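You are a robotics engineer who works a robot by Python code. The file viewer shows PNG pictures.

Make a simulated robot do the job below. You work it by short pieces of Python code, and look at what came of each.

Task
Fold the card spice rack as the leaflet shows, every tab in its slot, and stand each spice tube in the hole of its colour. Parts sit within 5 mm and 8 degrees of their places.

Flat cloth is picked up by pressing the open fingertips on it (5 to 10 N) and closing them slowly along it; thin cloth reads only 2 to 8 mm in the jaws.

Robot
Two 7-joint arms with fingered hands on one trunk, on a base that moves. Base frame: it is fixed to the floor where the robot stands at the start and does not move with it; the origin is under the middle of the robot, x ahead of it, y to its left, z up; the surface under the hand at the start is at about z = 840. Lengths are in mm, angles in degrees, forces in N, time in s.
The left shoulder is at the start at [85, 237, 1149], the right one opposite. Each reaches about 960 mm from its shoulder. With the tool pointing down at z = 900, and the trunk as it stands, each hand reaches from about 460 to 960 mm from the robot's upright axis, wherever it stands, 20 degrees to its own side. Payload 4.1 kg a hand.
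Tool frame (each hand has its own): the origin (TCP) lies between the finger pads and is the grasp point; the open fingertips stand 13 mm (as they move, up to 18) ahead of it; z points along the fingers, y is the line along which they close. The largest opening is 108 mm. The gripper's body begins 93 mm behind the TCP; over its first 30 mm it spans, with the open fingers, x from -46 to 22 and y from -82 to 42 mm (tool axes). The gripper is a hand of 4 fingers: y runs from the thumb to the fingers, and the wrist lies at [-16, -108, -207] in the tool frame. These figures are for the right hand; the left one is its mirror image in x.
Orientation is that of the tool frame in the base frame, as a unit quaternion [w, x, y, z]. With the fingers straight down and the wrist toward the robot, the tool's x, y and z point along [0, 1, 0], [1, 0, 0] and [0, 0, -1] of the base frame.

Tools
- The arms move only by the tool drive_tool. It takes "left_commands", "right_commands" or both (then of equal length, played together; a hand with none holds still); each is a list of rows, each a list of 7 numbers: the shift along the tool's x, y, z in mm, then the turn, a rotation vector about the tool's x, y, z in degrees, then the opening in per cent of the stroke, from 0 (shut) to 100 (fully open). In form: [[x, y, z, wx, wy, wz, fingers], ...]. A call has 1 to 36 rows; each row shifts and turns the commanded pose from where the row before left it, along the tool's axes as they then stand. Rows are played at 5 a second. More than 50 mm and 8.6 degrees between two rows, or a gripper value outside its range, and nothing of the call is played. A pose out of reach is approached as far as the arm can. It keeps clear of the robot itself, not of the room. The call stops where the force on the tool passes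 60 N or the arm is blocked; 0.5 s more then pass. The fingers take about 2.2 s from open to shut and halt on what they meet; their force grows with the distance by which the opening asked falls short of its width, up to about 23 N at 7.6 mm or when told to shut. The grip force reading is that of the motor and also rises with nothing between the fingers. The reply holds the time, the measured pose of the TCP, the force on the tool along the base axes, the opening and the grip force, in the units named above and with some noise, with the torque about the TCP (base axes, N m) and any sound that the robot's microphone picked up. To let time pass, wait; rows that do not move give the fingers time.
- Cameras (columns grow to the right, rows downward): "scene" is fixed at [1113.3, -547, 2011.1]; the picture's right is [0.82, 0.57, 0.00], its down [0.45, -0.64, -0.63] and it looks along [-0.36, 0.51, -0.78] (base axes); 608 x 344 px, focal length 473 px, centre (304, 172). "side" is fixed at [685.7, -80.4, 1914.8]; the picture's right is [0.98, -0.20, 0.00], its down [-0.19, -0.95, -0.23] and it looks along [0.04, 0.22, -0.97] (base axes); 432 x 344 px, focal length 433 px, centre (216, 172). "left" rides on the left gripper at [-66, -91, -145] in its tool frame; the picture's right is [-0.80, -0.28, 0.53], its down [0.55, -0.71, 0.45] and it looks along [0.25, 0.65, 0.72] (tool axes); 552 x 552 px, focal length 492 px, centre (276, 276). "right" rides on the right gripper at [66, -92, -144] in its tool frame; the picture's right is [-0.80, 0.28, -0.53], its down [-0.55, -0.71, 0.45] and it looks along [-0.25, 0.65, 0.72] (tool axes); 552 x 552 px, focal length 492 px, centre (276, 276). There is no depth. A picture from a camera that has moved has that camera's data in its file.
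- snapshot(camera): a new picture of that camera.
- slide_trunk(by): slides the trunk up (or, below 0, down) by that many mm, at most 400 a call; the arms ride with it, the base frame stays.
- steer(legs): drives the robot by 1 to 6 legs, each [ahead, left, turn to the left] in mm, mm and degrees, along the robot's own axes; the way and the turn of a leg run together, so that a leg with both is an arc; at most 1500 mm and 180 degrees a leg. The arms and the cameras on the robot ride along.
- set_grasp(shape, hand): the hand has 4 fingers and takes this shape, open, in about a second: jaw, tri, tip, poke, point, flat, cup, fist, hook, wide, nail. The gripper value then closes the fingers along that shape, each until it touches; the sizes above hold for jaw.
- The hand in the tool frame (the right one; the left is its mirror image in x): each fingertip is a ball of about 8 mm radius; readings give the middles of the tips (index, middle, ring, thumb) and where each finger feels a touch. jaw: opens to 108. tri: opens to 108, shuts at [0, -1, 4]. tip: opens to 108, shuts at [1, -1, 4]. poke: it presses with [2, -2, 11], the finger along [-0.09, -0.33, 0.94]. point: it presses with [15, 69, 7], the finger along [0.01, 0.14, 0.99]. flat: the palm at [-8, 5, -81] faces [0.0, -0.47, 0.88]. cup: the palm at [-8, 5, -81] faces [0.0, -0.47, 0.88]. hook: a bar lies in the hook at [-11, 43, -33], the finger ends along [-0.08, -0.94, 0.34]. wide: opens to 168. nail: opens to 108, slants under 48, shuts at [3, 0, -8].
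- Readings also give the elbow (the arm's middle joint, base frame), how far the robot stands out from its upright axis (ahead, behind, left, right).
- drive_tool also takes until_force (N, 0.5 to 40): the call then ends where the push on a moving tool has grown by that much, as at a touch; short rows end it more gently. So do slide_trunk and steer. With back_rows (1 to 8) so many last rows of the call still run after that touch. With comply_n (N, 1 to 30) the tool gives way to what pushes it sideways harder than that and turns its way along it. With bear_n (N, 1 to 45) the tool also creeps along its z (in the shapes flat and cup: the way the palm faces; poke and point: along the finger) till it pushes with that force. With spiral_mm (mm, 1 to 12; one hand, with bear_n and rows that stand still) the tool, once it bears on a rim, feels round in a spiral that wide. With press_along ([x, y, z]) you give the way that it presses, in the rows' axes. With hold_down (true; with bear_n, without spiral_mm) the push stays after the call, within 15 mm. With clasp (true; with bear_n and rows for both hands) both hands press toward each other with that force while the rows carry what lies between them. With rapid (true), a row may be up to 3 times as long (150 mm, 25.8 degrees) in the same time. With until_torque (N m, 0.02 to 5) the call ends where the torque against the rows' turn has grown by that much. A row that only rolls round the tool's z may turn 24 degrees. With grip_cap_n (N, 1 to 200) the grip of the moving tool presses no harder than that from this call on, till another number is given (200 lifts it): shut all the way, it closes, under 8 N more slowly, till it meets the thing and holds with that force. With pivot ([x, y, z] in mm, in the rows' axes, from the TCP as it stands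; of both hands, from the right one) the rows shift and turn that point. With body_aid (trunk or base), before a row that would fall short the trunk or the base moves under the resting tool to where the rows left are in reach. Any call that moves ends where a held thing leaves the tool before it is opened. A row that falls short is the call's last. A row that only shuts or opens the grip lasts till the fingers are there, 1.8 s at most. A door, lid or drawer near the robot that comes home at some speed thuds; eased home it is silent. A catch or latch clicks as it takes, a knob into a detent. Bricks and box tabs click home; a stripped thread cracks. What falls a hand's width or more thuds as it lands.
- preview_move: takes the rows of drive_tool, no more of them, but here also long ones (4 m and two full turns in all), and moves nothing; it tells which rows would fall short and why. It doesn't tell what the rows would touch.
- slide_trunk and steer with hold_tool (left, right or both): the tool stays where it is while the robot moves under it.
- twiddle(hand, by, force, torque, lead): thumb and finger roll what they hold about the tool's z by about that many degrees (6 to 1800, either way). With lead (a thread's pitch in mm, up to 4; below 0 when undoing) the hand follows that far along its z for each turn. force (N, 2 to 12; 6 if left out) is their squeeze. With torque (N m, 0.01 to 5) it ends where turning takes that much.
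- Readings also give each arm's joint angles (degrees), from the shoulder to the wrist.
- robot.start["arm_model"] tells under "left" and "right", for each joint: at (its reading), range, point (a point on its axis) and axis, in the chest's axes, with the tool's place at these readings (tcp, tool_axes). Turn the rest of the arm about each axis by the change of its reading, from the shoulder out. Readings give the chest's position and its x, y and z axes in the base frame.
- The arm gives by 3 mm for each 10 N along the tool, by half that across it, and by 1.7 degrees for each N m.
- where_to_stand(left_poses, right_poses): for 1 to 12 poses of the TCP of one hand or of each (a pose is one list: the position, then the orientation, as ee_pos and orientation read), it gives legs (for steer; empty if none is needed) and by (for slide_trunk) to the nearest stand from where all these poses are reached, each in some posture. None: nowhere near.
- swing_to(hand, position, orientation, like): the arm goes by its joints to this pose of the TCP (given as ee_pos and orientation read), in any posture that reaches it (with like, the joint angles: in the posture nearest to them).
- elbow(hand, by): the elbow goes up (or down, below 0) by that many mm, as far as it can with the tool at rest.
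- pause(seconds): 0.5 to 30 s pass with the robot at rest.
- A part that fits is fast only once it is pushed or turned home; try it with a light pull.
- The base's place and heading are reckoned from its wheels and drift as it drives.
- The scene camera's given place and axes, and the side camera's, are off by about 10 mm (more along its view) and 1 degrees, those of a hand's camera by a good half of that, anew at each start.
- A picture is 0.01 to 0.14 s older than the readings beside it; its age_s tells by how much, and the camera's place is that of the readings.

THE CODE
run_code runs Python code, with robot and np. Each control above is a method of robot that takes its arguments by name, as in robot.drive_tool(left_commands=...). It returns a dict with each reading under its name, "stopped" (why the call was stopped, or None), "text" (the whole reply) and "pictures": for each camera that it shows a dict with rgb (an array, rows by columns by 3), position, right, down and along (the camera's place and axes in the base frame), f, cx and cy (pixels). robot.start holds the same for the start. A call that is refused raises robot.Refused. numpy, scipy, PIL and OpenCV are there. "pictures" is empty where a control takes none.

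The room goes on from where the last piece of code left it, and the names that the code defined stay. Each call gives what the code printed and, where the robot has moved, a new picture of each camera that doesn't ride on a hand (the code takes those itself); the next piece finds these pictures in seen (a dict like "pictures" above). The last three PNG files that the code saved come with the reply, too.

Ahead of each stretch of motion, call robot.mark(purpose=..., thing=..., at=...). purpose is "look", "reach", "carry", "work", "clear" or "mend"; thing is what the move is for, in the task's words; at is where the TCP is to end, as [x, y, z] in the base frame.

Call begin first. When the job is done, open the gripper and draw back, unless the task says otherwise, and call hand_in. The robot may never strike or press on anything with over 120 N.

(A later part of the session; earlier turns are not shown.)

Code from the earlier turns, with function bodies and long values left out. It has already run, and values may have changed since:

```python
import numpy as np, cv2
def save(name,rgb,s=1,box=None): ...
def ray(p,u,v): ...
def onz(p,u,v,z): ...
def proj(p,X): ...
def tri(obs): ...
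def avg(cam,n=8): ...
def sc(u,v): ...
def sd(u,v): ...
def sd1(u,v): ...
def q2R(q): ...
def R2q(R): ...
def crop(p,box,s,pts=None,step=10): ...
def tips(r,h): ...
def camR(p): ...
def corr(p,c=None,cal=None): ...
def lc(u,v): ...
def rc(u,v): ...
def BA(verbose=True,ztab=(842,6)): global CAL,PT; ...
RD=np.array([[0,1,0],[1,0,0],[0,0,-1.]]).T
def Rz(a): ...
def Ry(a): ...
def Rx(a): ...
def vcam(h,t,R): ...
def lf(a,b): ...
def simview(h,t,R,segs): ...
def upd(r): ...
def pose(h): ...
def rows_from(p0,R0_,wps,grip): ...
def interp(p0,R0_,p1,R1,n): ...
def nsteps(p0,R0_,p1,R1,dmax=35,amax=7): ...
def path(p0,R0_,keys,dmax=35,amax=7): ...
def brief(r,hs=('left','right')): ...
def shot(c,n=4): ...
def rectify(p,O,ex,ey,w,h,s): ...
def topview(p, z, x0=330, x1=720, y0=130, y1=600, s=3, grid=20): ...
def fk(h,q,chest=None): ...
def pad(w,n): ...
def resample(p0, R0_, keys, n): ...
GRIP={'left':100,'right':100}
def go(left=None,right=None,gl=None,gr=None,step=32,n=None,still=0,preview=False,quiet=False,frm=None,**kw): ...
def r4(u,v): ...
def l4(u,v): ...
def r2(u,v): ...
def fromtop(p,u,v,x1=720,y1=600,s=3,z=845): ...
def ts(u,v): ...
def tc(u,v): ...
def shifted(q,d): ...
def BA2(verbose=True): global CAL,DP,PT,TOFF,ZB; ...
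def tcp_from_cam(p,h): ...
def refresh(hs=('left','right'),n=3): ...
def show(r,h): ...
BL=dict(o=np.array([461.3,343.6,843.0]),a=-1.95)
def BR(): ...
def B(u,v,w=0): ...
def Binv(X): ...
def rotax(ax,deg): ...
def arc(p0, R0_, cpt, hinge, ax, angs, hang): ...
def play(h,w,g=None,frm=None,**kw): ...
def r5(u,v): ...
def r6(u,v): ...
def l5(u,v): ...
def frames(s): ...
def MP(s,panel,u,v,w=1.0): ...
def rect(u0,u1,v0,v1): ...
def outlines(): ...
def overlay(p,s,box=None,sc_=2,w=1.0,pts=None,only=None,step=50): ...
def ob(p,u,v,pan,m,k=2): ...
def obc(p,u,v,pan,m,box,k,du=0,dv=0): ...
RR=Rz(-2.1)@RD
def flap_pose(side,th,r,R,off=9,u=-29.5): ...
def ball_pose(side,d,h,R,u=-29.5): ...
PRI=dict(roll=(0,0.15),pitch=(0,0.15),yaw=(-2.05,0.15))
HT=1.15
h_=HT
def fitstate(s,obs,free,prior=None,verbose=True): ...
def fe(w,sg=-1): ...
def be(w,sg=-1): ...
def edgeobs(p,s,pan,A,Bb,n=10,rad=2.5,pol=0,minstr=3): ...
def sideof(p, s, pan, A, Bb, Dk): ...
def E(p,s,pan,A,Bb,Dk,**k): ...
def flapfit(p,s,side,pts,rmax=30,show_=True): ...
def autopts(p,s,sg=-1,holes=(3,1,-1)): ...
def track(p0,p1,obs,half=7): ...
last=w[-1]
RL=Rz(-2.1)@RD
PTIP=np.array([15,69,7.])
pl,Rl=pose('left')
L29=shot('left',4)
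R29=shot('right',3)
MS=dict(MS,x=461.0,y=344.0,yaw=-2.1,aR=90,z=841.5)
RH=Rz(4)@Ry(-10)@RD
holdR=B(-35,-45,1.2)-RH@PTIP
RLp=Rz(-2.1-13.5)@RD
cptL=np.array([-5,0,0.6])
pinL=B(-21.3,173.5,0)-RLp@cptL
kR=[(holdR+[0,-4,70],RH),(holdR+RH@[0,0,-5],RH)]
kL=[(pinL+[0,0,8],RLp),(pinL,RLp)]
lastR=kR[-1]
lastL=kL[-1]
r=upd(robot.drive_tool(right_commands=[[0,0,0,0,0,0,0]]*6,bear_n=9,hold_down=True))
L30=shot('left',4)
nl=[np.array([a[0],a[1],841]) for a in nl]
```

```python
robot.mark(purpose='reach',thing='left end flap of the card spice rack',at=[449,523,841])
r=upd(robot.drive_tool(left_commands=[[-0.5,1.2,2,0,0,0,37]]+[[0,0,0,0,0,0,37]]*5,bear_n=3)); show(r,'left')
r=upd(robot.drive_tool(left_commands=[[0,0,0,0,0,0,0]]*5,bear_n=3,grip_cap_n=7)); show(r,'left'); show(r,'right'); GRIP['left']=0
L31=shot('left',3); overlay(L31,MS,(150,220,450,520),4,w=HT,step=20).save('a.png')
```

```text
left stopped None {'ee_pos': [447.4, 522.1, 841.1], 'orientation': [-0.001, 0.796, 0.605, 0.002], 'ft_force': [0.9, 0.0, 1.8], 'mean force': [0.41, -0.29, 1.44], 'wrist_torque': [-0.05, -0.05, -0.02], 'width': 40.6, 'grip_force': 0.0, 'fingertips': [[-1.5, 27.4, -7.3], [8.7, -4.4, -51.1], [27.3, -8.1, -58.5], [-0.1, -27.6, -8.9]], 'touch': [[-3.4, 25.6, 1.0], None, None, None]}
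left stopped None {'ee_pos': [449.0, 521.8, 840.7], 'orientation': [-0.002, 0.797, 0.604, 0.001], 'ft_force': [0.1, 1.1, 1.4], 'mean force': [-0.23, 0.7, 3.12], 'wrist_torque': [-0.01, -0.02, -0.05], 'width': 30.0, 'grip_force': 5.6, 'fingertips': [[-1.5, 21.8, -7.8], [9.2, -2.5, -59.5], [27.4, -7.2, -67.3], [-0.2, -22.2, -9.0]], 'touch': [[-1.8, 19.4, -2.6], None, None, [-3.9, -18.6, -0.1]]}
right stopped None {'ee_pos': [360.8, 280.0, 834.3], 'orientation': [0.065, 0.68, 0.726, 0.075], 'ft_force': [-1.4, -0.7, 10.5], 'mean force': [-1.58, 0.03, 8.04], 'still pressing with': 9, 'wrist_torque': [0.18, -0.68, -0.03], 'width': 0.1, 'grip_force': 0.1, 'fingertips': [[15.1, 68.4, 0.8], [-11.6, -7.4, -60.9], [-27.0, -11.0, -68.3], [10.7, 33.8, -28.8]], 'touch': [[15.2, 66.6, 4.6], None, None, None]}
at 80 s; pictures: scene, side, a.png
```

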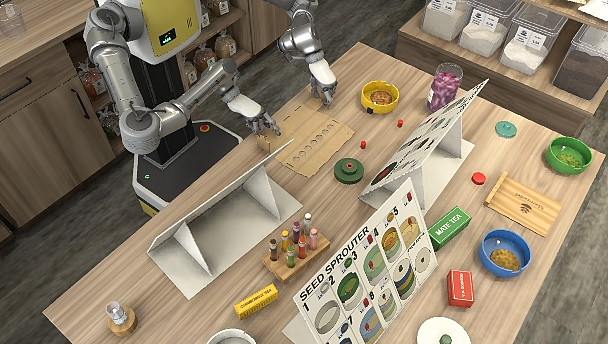

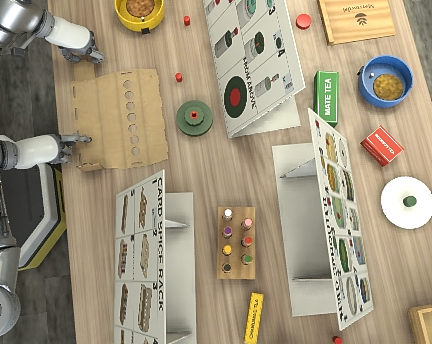

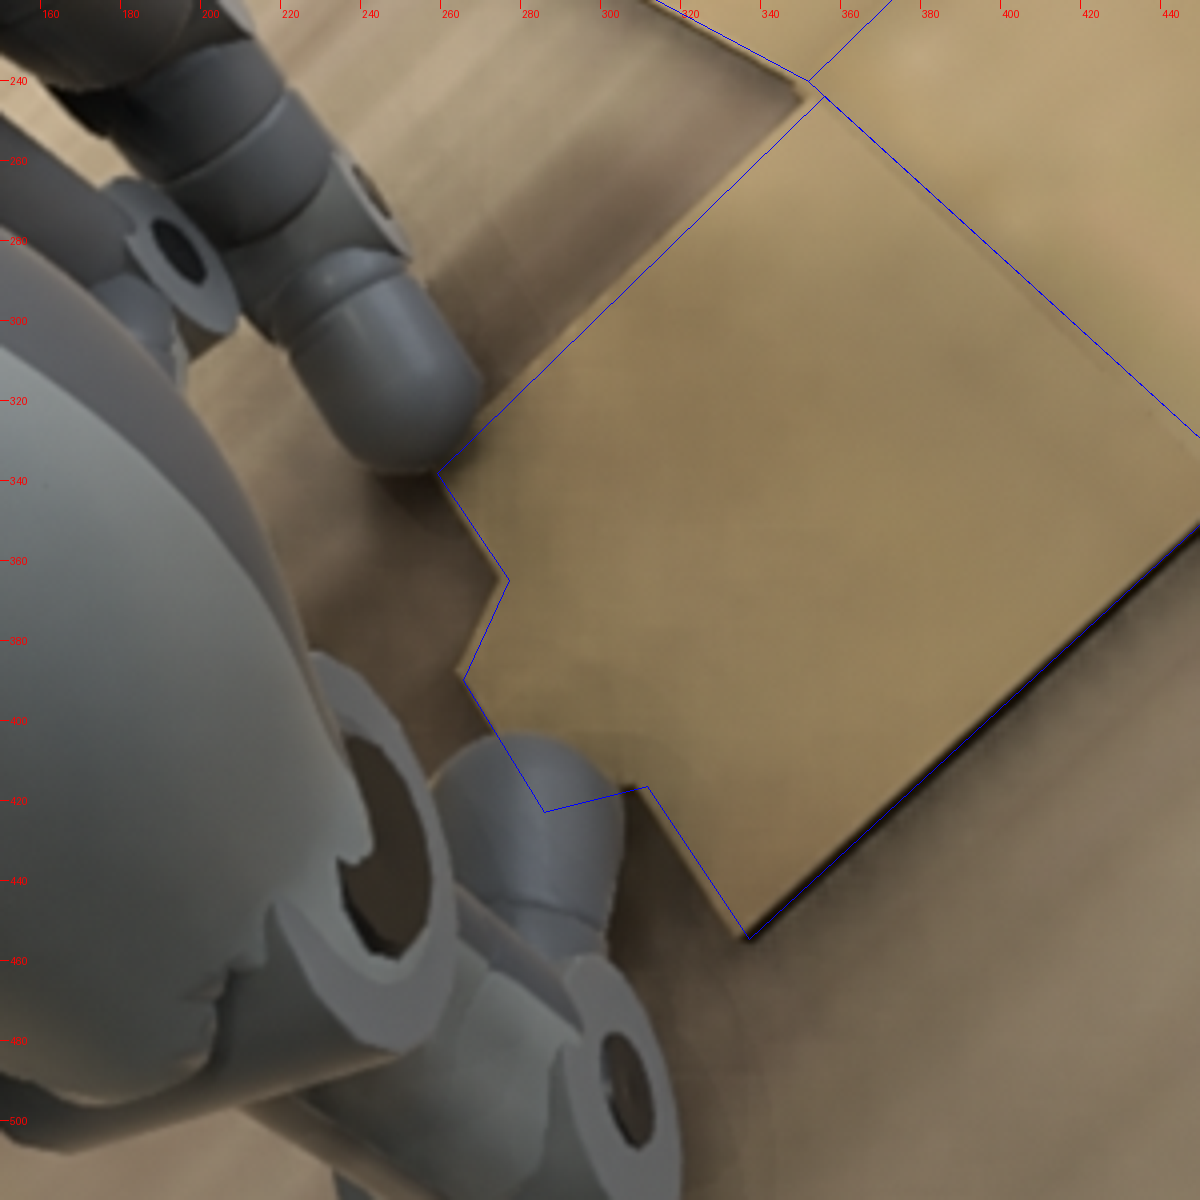

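```python
refresh(['left']); p,R=pose('left'); p=(p+np.array([449.0,521.8,840.7]))/2
hingeL=B(-30,125,0); axL=BR()[:,0]
w=arc(p+[0,0.7,0.7],R,cptL,hingeL,axL,[3,8,14,20,26,32,36,36],[3,8,14,20,26,32,35,35])
robot.mark(purpose='work',thing='left end flap of the card spice rack',at=w[-1][0].round().tolist())
r=play('left',w,0,frm=(p,R)); lastL=w[-1]
L32=shot('left',2)
if r['stopped']: lastL=pose('left')
w=[lastL,lastL]+interp(*lastL,*ball_pose('L',60,47,rotax(axL,22)@Rz(-11)@RD),2); w+=interp(*w[-1],*ball_pose('L',69,32,rotax(axL,8)@Rz(-5)@RD),2); w+=interp(*w[-1],*ball_pose('L',68,15,RL),2)+[ball_pose('L',63,12,RL)]*2
robot.mark(purpose='reach',thing='left end flap of the card spice rack',at=w[-1][0].round().tolist())
r=play('left',w,[42,42,42,42,35,25,15,15,15,15],frm=lastL); lastL=w[-1]; show(r,'right')
L33=shot('left',3)
overlay(L32,dict(MS,aL=35),w=HT).save('a.png'); overlay(L33,dict(MS,aL=22),w=HT,pts=tips(r,'left')[[0,3]]).save('b.png')
```

```text
left stopped None {'ee_pos': [447.9, 514.0, 872.0], 'orientation': [-0.237, 0.759, 0.574, 0.193], 'ft_force': [0.2, 2.6, 0.0], 'wrist_torque': [0.03, 0.0, 0.02], 'width': 27.9, 'grip_force': 7.0, 'fingertips': [[-1.5, 21.8, -7.8], [8.7, -1.8, -63.5], [27.8, -5.0, -70.0], [0.2, -22.2, -8.8]], 'touch': [[-5.4, 19.9, 0.6], None, None, [-4.8, -18.8, 0.0]]}
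left stopped None {'ee_pos': [439.0, 535.4, 843.4], 'orientation': [-0.001, 0.719, 0.695, -0.001], 'ft_force': [0.5, 0.3, -0.4], 'wrist_torque': [0.01, -0.02, 0.0], 'width': 16.2, 'grip_force': 0.0, 'fingertips': [[-3.0, 14.6, -7.4], [9.8, -4.2, -50.6], [27.4, -8.2, -58.9], [-1.6, -15.5, -9.5]]}
right stopped None {'ee_pos': [360.9, 281.2, 833.9], 'orientation': [0.065, 0.68, 0.727, 0.073], 'ft_force': [0.8, -0.7, 6.9], 'still pressing with': 9, 'wrist_torque': [0.18, -0.53, -0.04], 'width': 103.7, 'grip_force': 0.0, 'fingertips': [[14.9, 67.8, -0.8], [-11.6, -7.4, -60.9], [-27.0, -11.0, -68.3], [10.7, 33.8, -28.8]], 'touch': [[14.9, 66.9, 4.5], None, None, None]}
at 85 s; pictures: scene, side, a.png, b.png
```

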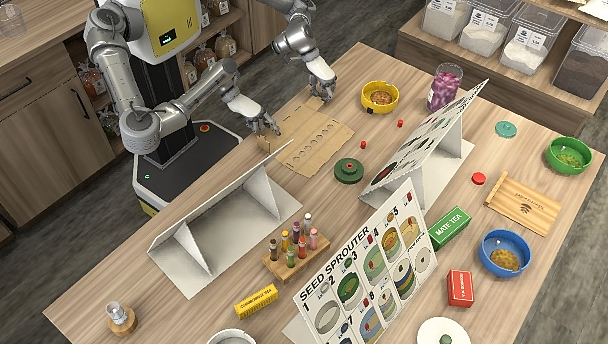

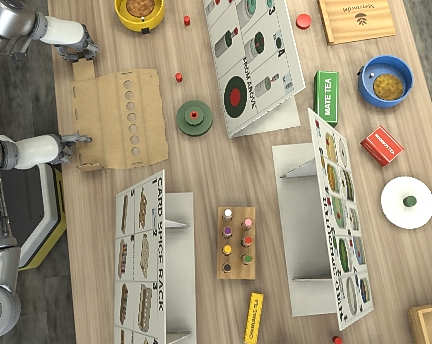

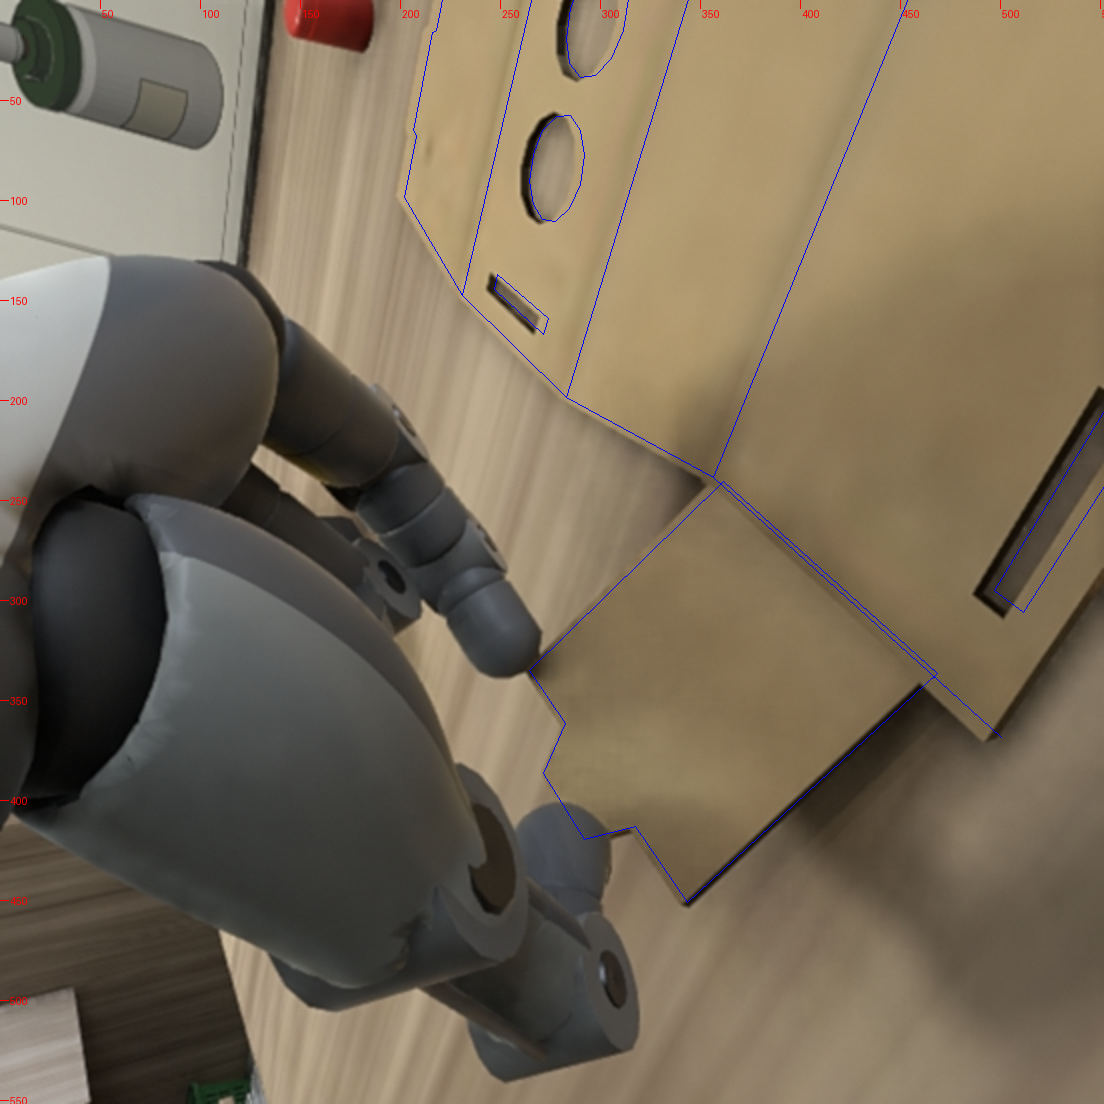

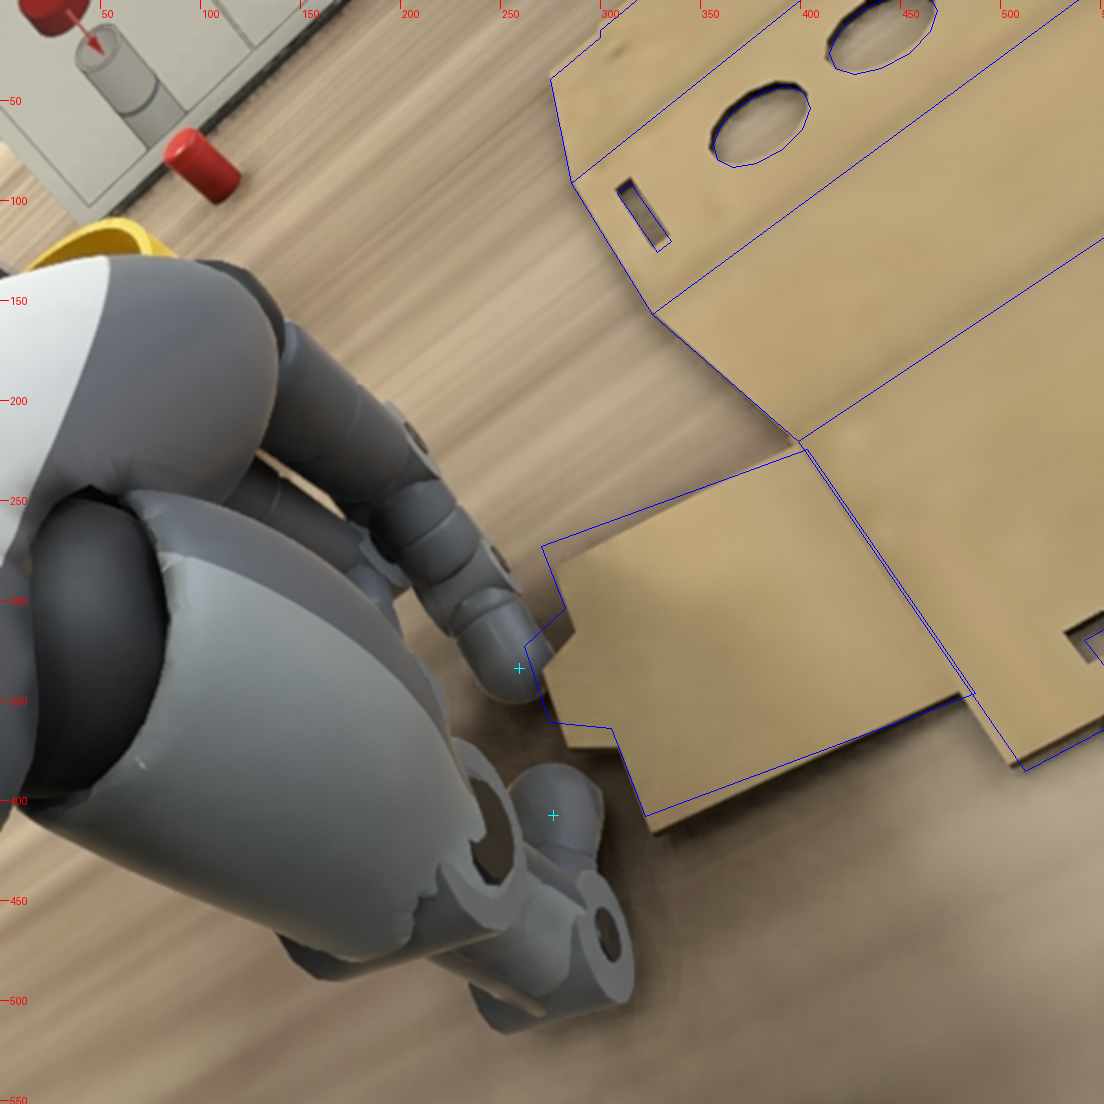

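```python
o33=[ob(L33,*a) for a in [(1009,762,'floor',(-69.2,125,h_)),(1063,632,'floor',(-57.1,109.1,h_)),(1088,663,'floor',(-62.4,109.1,h_)),(759,123,'top',(82,93,h_)),(791,440,'floor',(0,125,h_)),(630,177,'top',(96,123,h_)),(614,188,'top',(96,127,h_)),(550,567,'L',(-2.6,175.3,h_)),(575,631,'L',(-17.2,175.3,h_)),(542,671,'L',(-21.6,183.8,h_)),(568,746,'L',(-36.7,183.8,h_)),(650,830,'L',(-56.5,175.3,h_))]]
s33=fitstate(dict(MS,aL=14),o33,['x','y','yaw','aL','z','roll','pitch'],prior=PRI)
print(Binv(tips(r,'left')[0]),Binv(tips(r,'left')[3]))
```

```text
{'x': 462.5, 'y': 344.4, 'yaw': -2.5, 'z': 841.0, 'roll': 0.0, 'pitch': -0.1, 'aR': 90, 'aL': 10.2, 'a1': 0, 'a2': 0, 'a3': 0}
[[0.2, -0.5], [0.7, 0.2], [-0.0, -0.4], [-0.7, 0.1], [0.2, -1.9], [-0.5, 0.8], [0.8, 0.6], [1.3, 2.0], [0.1, 0.0], [-1.2, 0.4], [-2.1, -0.8], [0.1, 0.1]]
[-14.36988909 187.50526494   9.65882511] [-44.46751229 188.82384062  11.84387333]
at 85 s; pictures: none, as the robot has not moved
```

```python
BL['o']=np.array([462.0,344.3,841.1]); BL['a']=-2.4
RL=Rz(-2.4)@RD; hingeL=B(-30,125,0); axL=BR()[:,0]
def Lball(d,h,R=None,u=-29.5):
    R=RL if R is None else R
    return (B(u,125+d,h)-R@np.array([-2.0,0,-7.5]),R)   # the index ball leads
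def Lsh(th,pre,psi=0):
    t=np.radians(th); S=(50.3-pre)*np.array([np.cos(t),np.sin(t)])+1.15*np.array([np.sin(t),-np.cos(t)]); c=S+8*np.array([np.cos(np.radians(psi)),-np.sin(np.radians(psi))])
    return Lball(*c)
def Lflap(th,r_=42,off=9.15):
    t=np.radians(th); return Lball(r_*np.cos(t)+off*np.sin(t),r_*np.sin(t)-off*np.cos(t))
w=[Lball(62,9),Lball(59.5,8.4),Lball(57.5,8.4),Lball(56.3,8.4),Lball(56.3,8.4),Lball(56.3,8.4)]
robot.mark(purpose='work',thing='left end flap of the card spice rack',at=Lflap(140)[0].round().tolist())
r=play('left',w,25,frm=lastL); lastL=w[-1]; print(lastL[0])
L34=shot('left',2); overlay(L34,s33,(150,220,450,520),4,w=HT,pts=tips(r,'left')[[0,3]],step=20).save('a.png')
```

```text
left stopped None {'ee_pos': [440.5, 530.2, 840.3], 'orientation': [-0.001, 0.722, 0.691, 0.0], 'ft_force': [-0.4, 1.1, 1.8], 'mean force': [0.26, 0.07, 1.32], 'wrist_torque': [-0.02, -0.02, 0.02], 'width': 26.4, 'grip_force': 0.1, 'fingertips': [[-0.6, 21.5, -7.1], [9.8, -4.2, -50.6], [27.4, -8.2, -58.9], [0.6, -22.2, -8.8]], 'touch': [[-4.1, 17.3, 1.0], None, None, None]}
[440.20168384 528.67454654 842.        ]
at 86 s; pictures: scene, side, a.png
```

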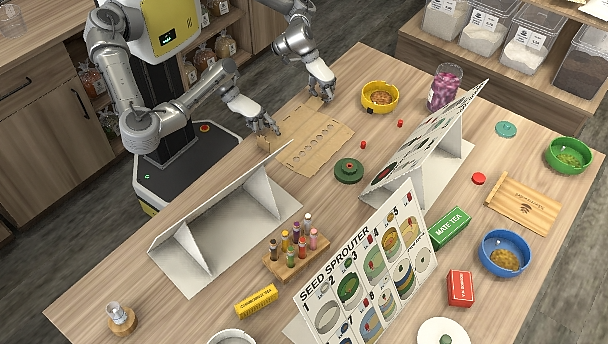

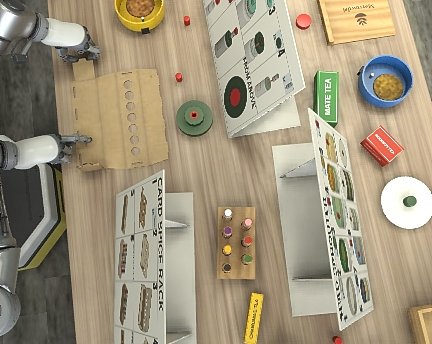

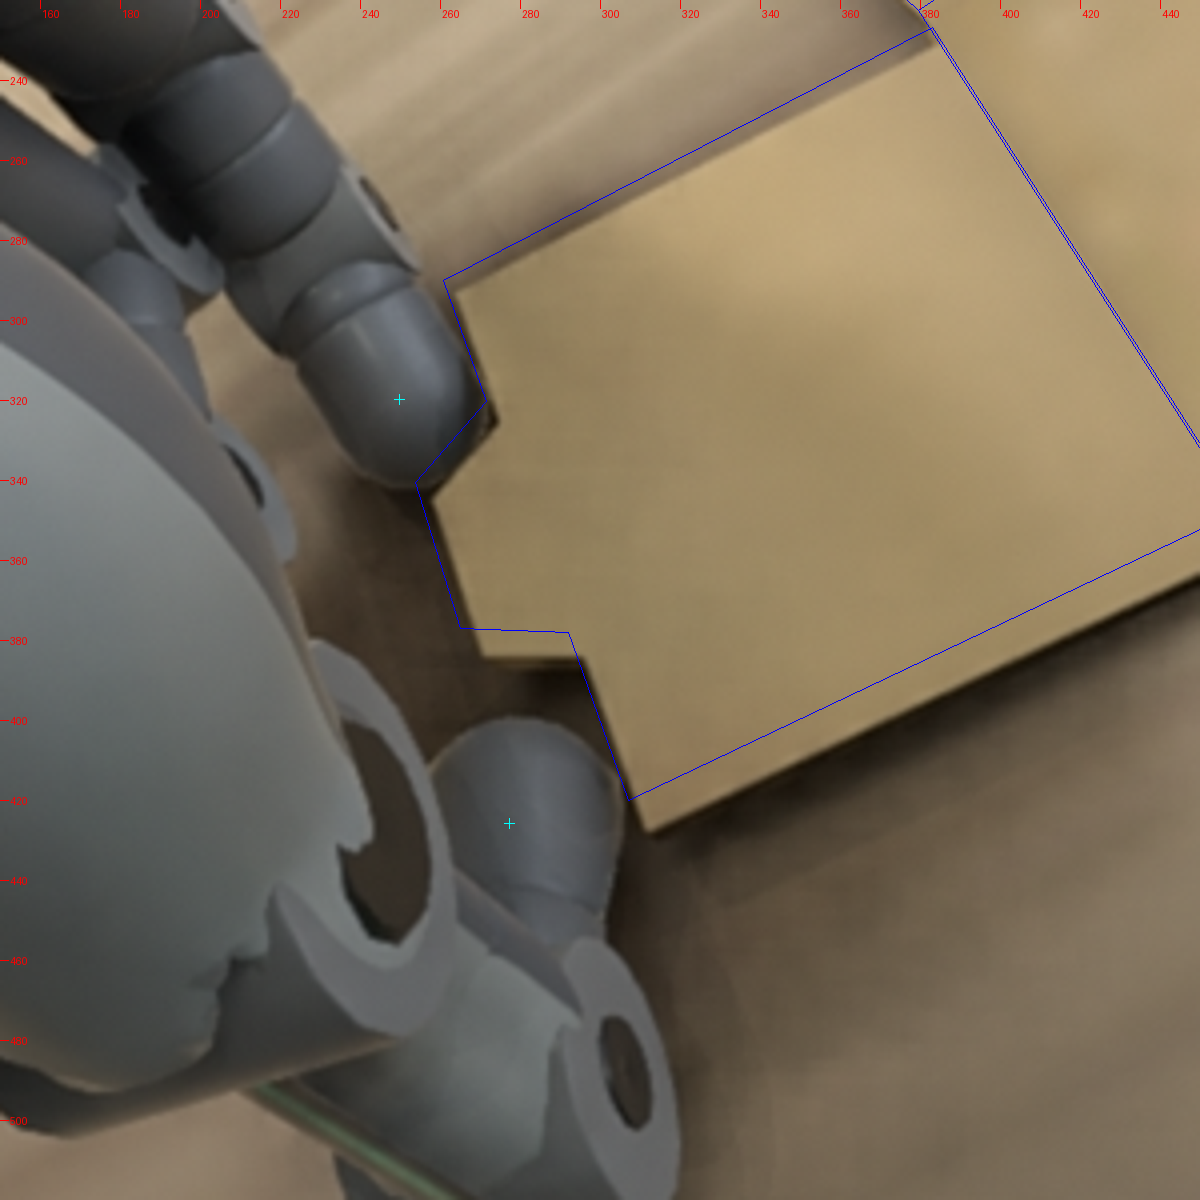

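```python
lastL=(lastL[0]+np.array([0.8,1.8,-1.6]),lastL[1])
w=[Lball(56.2,8.0),Lball(55.2,8.4),Lsh(13,2.4),Lsh(18,2.4),Lsh(24,2.4),Lsh(31,2.2),Lsh(31,2.2),Lsh(31,2.2)]
r=play('left',w,25,frm=lastL); lastL=w[-1]; print(lastL[0])
L35=shot('left',2); overlay(L35,dict(s33,aL=31),w=HT,pts=tips(r,'left')[[0,3]]).save('a.png')
```

```text
left stopped None {'ee_pos': [438.9, 520.8, 858.7], 'orientation': [0.0, 0.722, 0.692, 0.0], 'ft_force': [0.5, 2.9, 0.2], 'mean force': [0.45, 2.86, 0.2], 'wrist_torque': [-0.04, 0.03, 0.07], 'width': 28.2, 'grip_force': 0.0, 'fingertips': [[-1.1, 21.9, -7.6], [9.8, -4.2, -50.6], [27.4, -8.2, -58.9], [-0.1, -21.6, -10.9]], 'touch': [[-6.6, 21.5, -5.5], None, None, [-7.1, -20.4, -6.0]]}
[439.93041507 522.20226976 857.38758901]
at 88 s; pictures: scene, side, a.png
```

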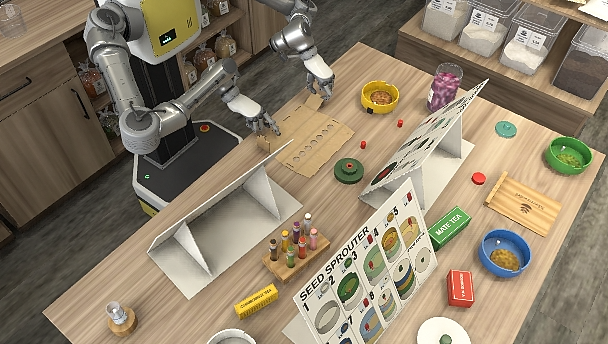

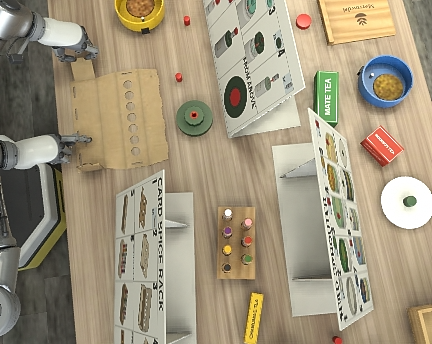

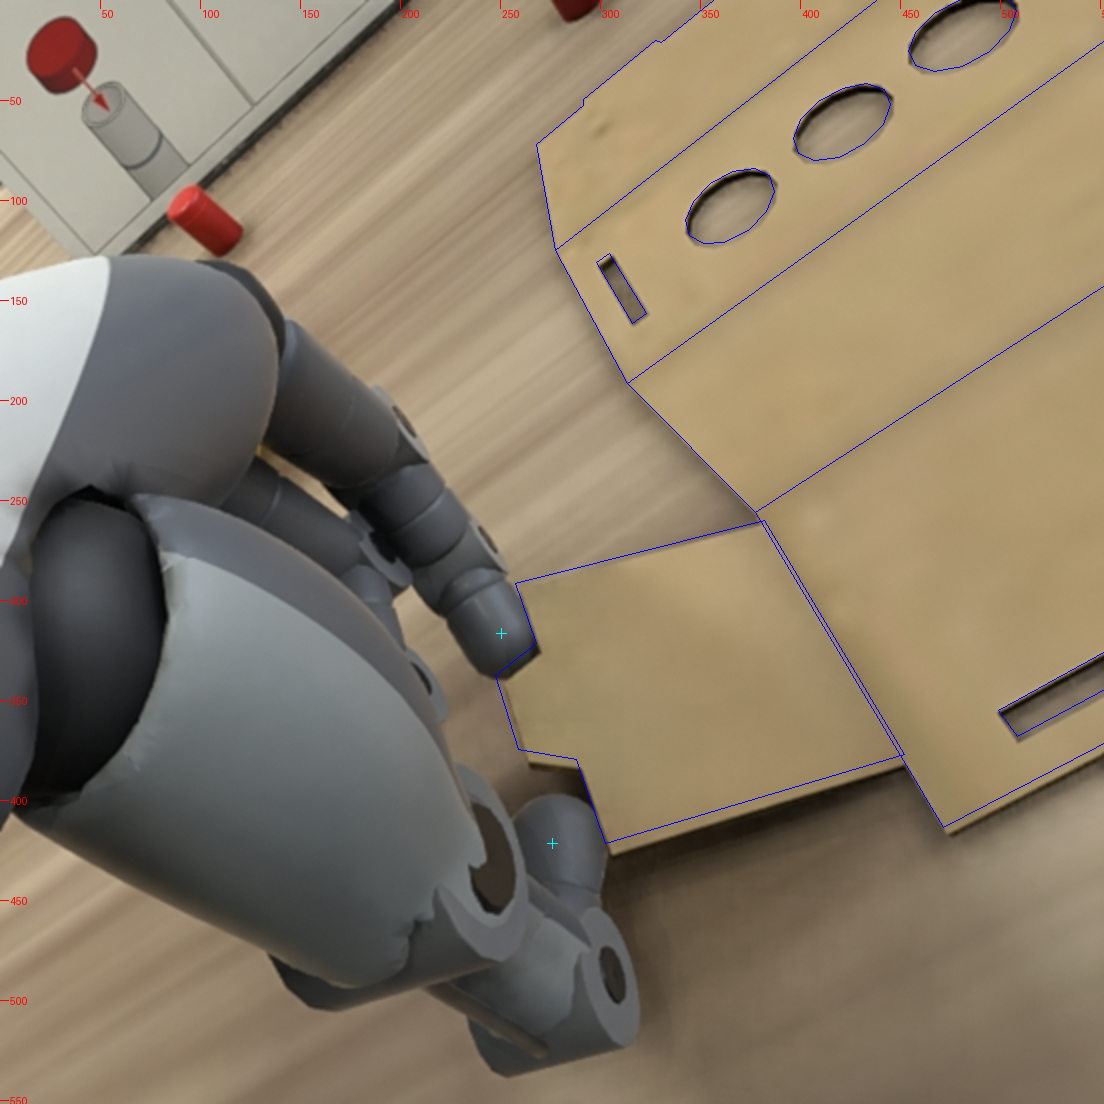

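```python
w=[Lsh(th,pre) for th,pre in[(42,2.0),(54,2.2),(66,2.5),(78,3.0)]]+[Lflap(90,46),Lflap(103,43),Lflap(116),Lflap(127),Lflap(134)]+[Lflap(136)]*3
robot.mark(purpose='work',thing='left end flap of the card spice rack',at=w[-1][0].round().tolist())
r=play('left',w,25,frm=lastL); lastL=w[-1]; show(r,'right')
L36=shot('left',2)
w=[Lflap(th) for th in(122,108,95,84,84,84)]
r=play('left',w,25,frm=lastL); lastL=w[-1]
L37=shot('left',5)
overlay(L36,dict(s33,aL=138),w=HT).save('a.png'); overlay(L37,dict(s33,aL=92),w=HT).save('b.png'); crop(corr(L37),(215,235,415,495),5,None,20).save('c.png')
```

```text
left stopped None {'ee_pos': [436.5, 447.9, 870.7], 'orientation': [0.0, 0.722, 0.692, 0.0], 'ft_force': [0.5, 1.3, 0.1], 'mean force': [0.16, 2.15, 0.76], 'wrist_torque': [0.0, -0.03, 0.02], 'width': 27.7, 'grip_force': 0.1, 'fingertips': [[-1.1, 21.9, -7.6], [9.8, -4.2, -50.6], [27.4, -8.2, -58.9], [-0.1, -22.0, -8.4]], 'touch': [[-5.0, 19.1, 1.0], None, None, None]}
right stopped None {'ee_pos': [360.9, 281.1, 834.1], 'orientation': [0.064, 0.68, 0.727, 0.075], 'ft_force': [0.9, 0.0, 9.9], 'mean force': [0.03, -0.03, 9.35], 'still pressing with': 9, 'wrist_torque': [0.21, -0.6, -0.05], 'width': 103.6, 'grip_force': 0.0, 'fingertips': [[15.1, 67.5, 0.0], [-11.6, -7.4, -60.9], [-27.0, -11.0, -68.3], [10.7, 33.8, -28.8]], 'touch': [[15.3, 66.6, 5.2], None, None, None]}
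left stopped None {'ee_pos': [438.0, 484.9, 875.3], 'orientation': [0.0, 0.723, 0.691, 0.0], 'ft_force': [0.0, -0.4, 0.2], 'mean force': [-0.22, -0.17, -0.41], 'wrist_torque': [0.0, -0.01, 0.01], 'width': 27.8, 'grip_force': 0.1, 'fingertips': [[-1.8, 21.1, -7.9], [9.8, -4.2, -50.6], [27.4, -8.2, -58.9], [-0.1, -22.0, -8.4]]}
at 92 s; pictures: scene, side, a.png, b.png, c.png
```

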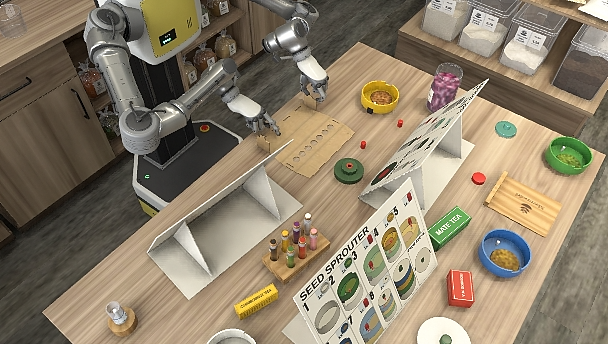

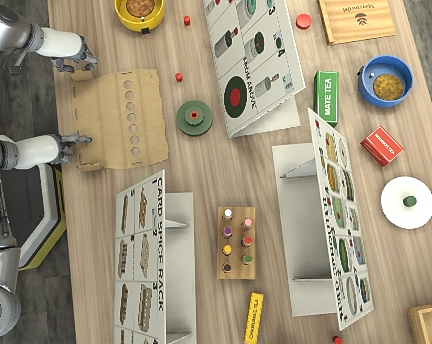

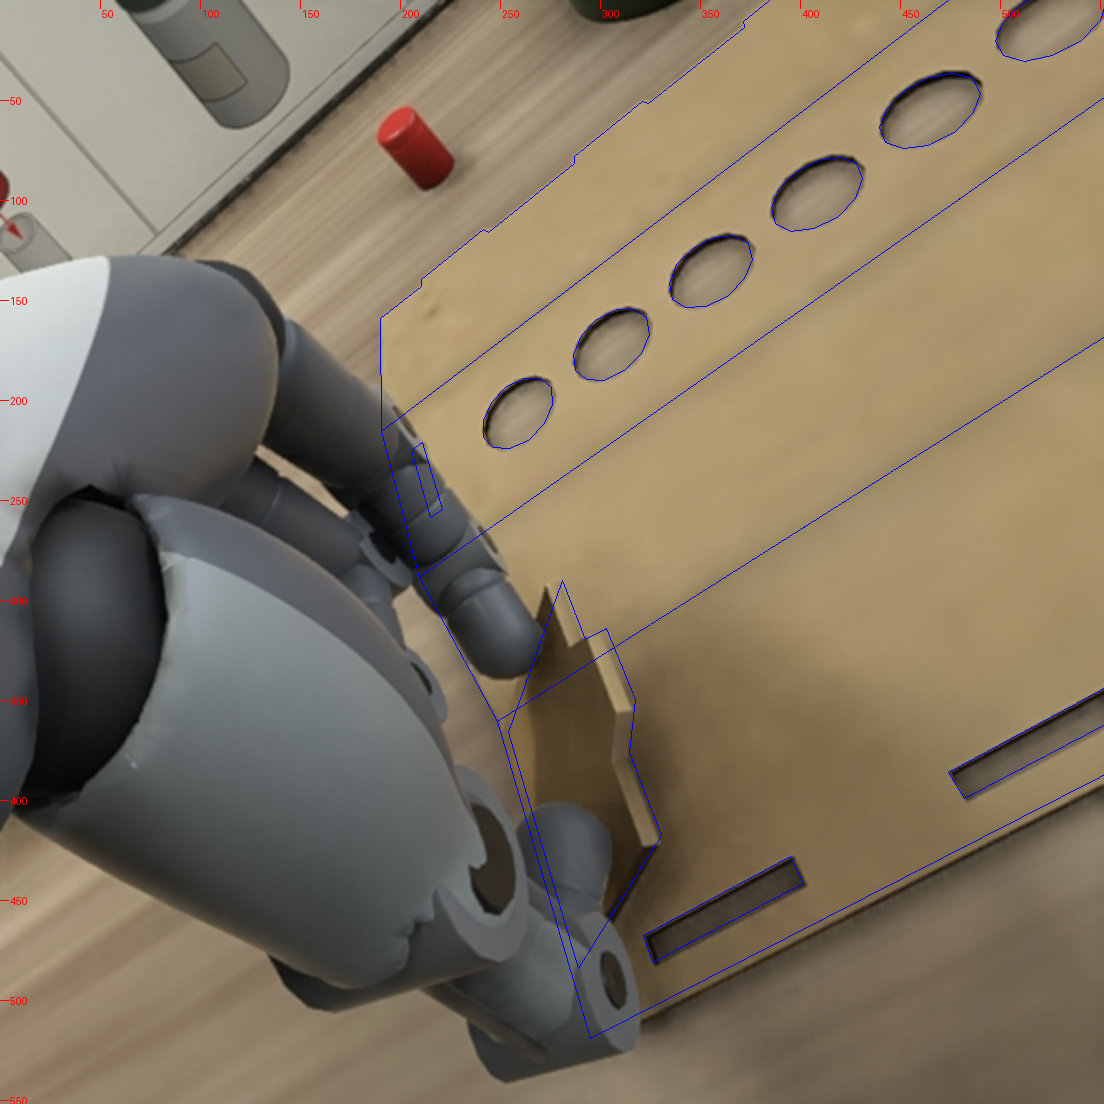

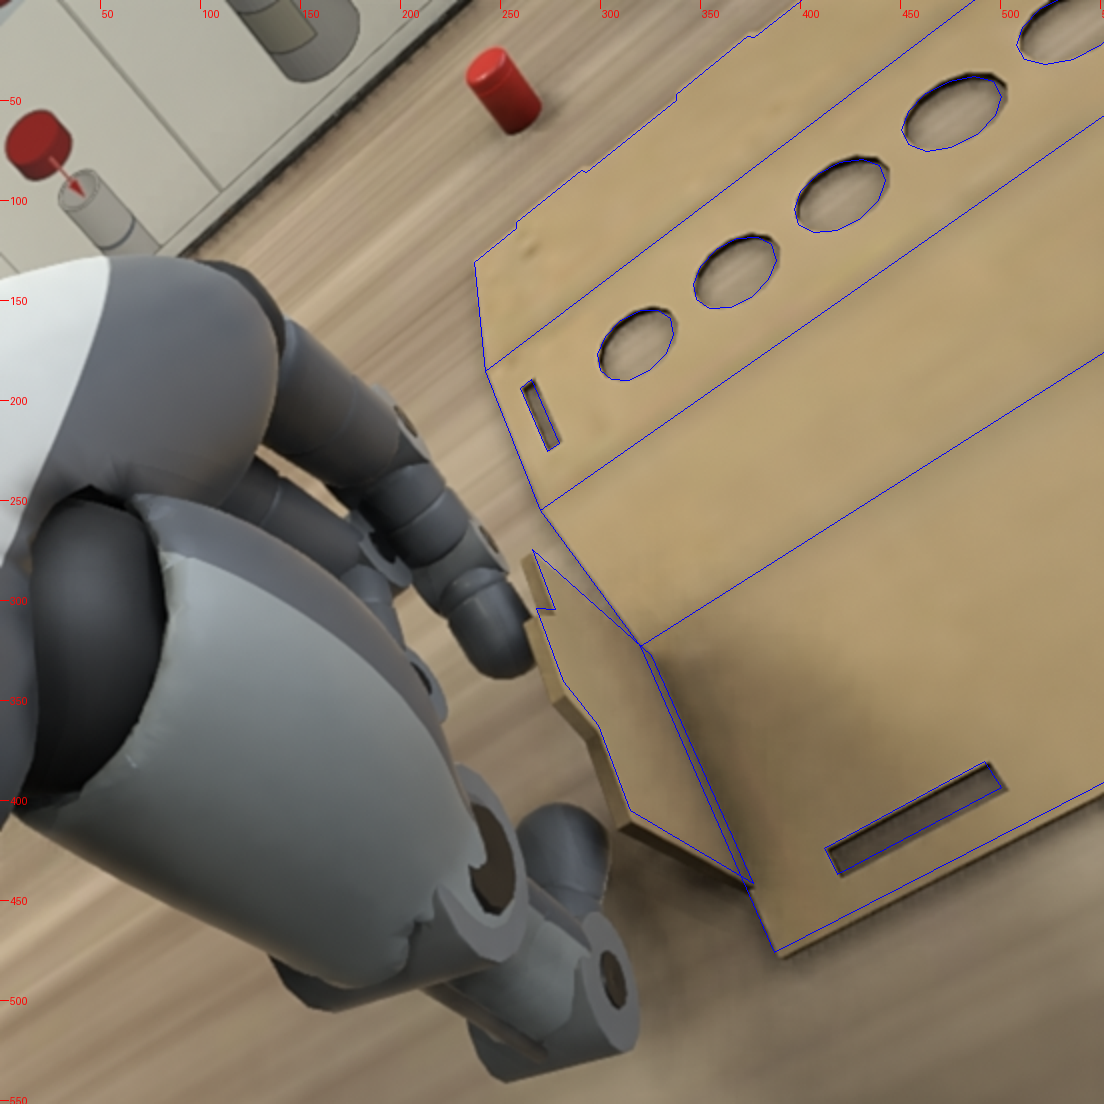

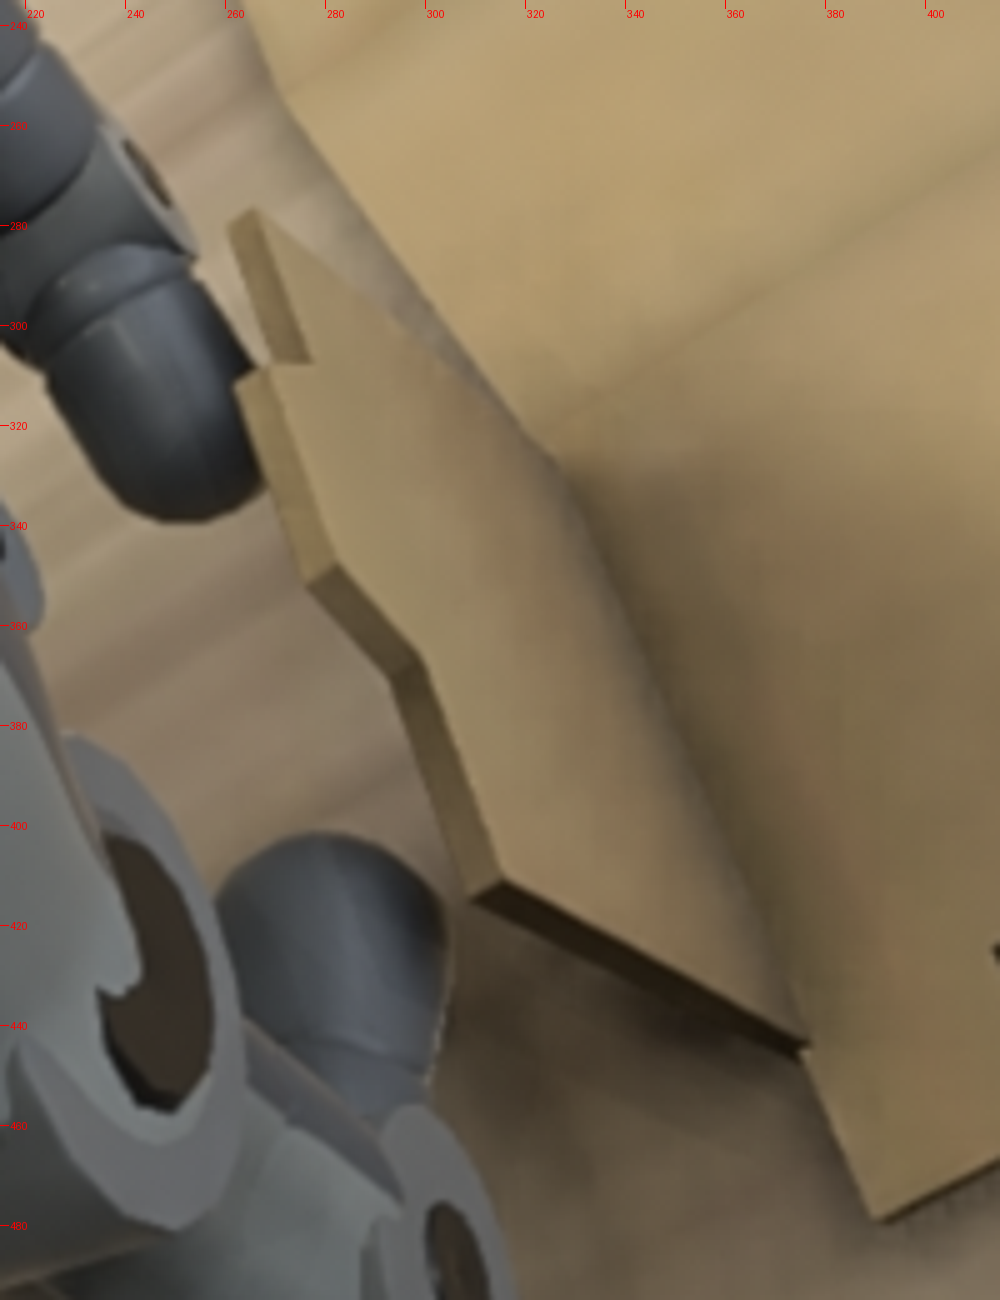

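```python
p37=[obc(L37,*a,(215,235),5) for a in [(875,1216,'floor',(-69.2,125,h_))]]+[ob(L37,825,848,'floor',(-57.1,109.1,h_)),ob(L37,840,877,'floor',(-62.4,109.1,h_)),ob(L37,990,762,'floor',(*(-57.1,77.3),h_)),ob(L37,1008,790,'floor',(-62.4,77.3,h_)),ob(L37,638,343,'top',(82,93,h_)),ob(L37,842,194,'top',(82,31,h_)),ob(L37,954,111,'top',(82,0,h_))]
f37=[obc(L37,*a,(215,235),5) for a in [(256,207,'L',(-2.6,175.3,h_)),(227,226,'L',(-2.6,175.3,-h_)),(313,363,'L',(-17.2,175.3,h_)),(268,364,'L',(-21.6,183.8,h_)),(234,384,'L',(-21.6,183.8,-h_)),(338,564,'L',(-36.7,183.8,h_)),(305,586,'L',(-36.7,183.8,-h_)),(420,656,'L',(-41.4,175.3,h_)),(505,877,'L',(-56.5,175.3,h_)),(470,901,'L',(-56.5,175.3,-h_))]]
PRI['yaw']=(-2.4,0.3)
s37=fitstate(dict(s33,aL=92),p37+f37,['x','y','yaw','aL','z','roll','pitch'],prior=PRI)
_=flapfit(L37,s37,'L',p37,rmax=47)
```

```text
{'x': 461.5, 'y': 343.8, 'yaw': -2.6, 'z': 841.1, 'roll': -0.0, 'pitch': -0.5, 'aR': 90, 'aL': 90.8, 'a1': 0, 'a2': 0, 'a3': 0}
[[0.1, -0.3], [1.2, 1.2], [0.7, 0.5], [-0.2, 0.6], [-0.1, 0.1], [-0.5, 0.4], [-0.1, -0.1], [0.2, 0.1], [-0.2, 1.1], [0.5, 0.7], [-0.1, 0.4], [-0.8, 0.1], [0.4, -0.2], [-1.3, -2.5], [-0.8, -3.1], [0.6, 0.5], [-0.1, -0.7], [0.4, -1.8]]
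{'x': 461.0, 'y': 343.81, 'yaw': -2.48, 'z': 842.39, 'roll': 0.04, 'pitch': 0.01, 'aL': 90.27} slope angles [90.88 90.24] 21
at 92 s; pictures: none, as the robot has not moved
```

```python
BL['o']=np.array([461.5,344.0,841.1]); BL['a']=-2.45
RQ=Rz(-2.45-90)@RD
pinB=B(85.5,62,0); pinB[2]=850
kL=[Lball(19,60),(B(-25,143,80),Rz(-12)@RD),(B(30,112,80),Rz(-48)@RD),(pinB+[0,4,28],Rz(-88)@RD),(pinB,RQ)]
go(left=kL,gl=37,frm={'left':lastL},step=26,preview=True)
```

```text
every row is in reach
left fingertips at the last pose, as now bent (base frame): [[546.0, 380.0, 858.0], [558.0, 404.0, 901.0], [577.0, 408.0, 910.0], [550.0, 423.0, 859.0]]
at 92 s; pictures: scene, side
```

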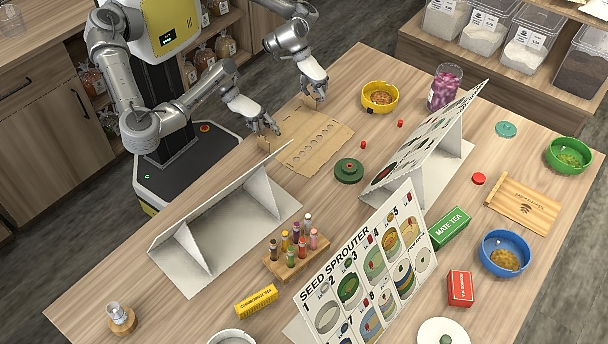

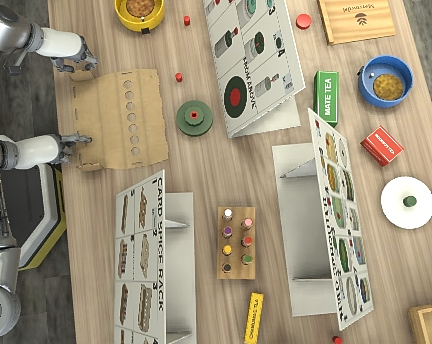

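```python
robot.mark(purpose='reach',thing='back wall of the card spice rack',at=pinB.round().tolist())
r=go(left=kL,gl=37,frm={'left':lastL},step=26,still=1); lastL=kL[-1]
r=upd(robot.drive_tool(right_commands=[[0,0,0,0,0,0,0]]*4,bear_n=16,hold_down=True)); show(r,'right'); show(r,'left')
L38=shot('left',4); MS=dict(MS,x=461.5,y=344.0,yaw=-2.45,aL=90.5,aR=90,z=841.3)
tL,RLc=tcp_from_cam(L38,'left')
nl=[tL+RLc@np.array([x,y,0.6]) for y in(-24.5,24.5) for x in(-5,4)]; nl=[np.array([a[0],a[1],842.2]) for a in nl]
overlay(L38,MS,w=HT,pts=list(tips(r,'left')[[0,3]])+nl).save('a.png')
```

```text
t 96.6 stopped None
  left [548.9, 399.9, 849.2] [-0.002, 1.0, -0.02, -0.003] F [-0.1, 1.2, 0.3] w 39.0 g 0.0 elb [267.7, 675.9, 1022.6]
  err left [-0.7 -2.4 -0.8] [0.2 0.3 0.2] tips [-1.5, 27.0, -8.5] [0.7, -28.4, -8.6] j [63.6, 29.0, -43.5, 72.0, 89.6, -78.5, -47.6]
right stopped None {'ee_pos': [362.2, 282.8, 832.7], 'orientation': [0.067, 0.679, 0.726, 0.081], 'ft_force': [-4.6, -2.1, 14.8], 'mean force': [-1.83, -0.2, 12.83], 'still pressing with': 16, 'wrist_torque': [0.28, -0.96, 0.0], 'width': 103.6, 'grip_force': 0.1, 'fingertips': [[13.5, 67.5, 0.0], [-11.6, -7.4, -60.9], [-27.0, -11.0, -68.3], [10.7, 33.8, -28.8]], 'touch': [[15.1, 67.2, 4.4], None, None, None]}
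left stopped None {'ee_pos': [548.5, 399.7, 849.4], 'orientation': [-0.003, 1.0, -0.018, -0.002], 'ft_force': [0.0, 0.0, 0.7], 'mean force': [0.1, 0.04, -0.21], 'wrist_torque': [-0.02, -0.03, 0.01], 'width': 39.0, 'grip_force': 0.0, 'fingertips': [[-1.5, 27.0, -8.5], [9.8, -4.2, -50.6], [27.4, -8.2, -58.9], [0.7, -28.4, -8.6]]}
at 98 s; pictures: scene, side, a.png
```

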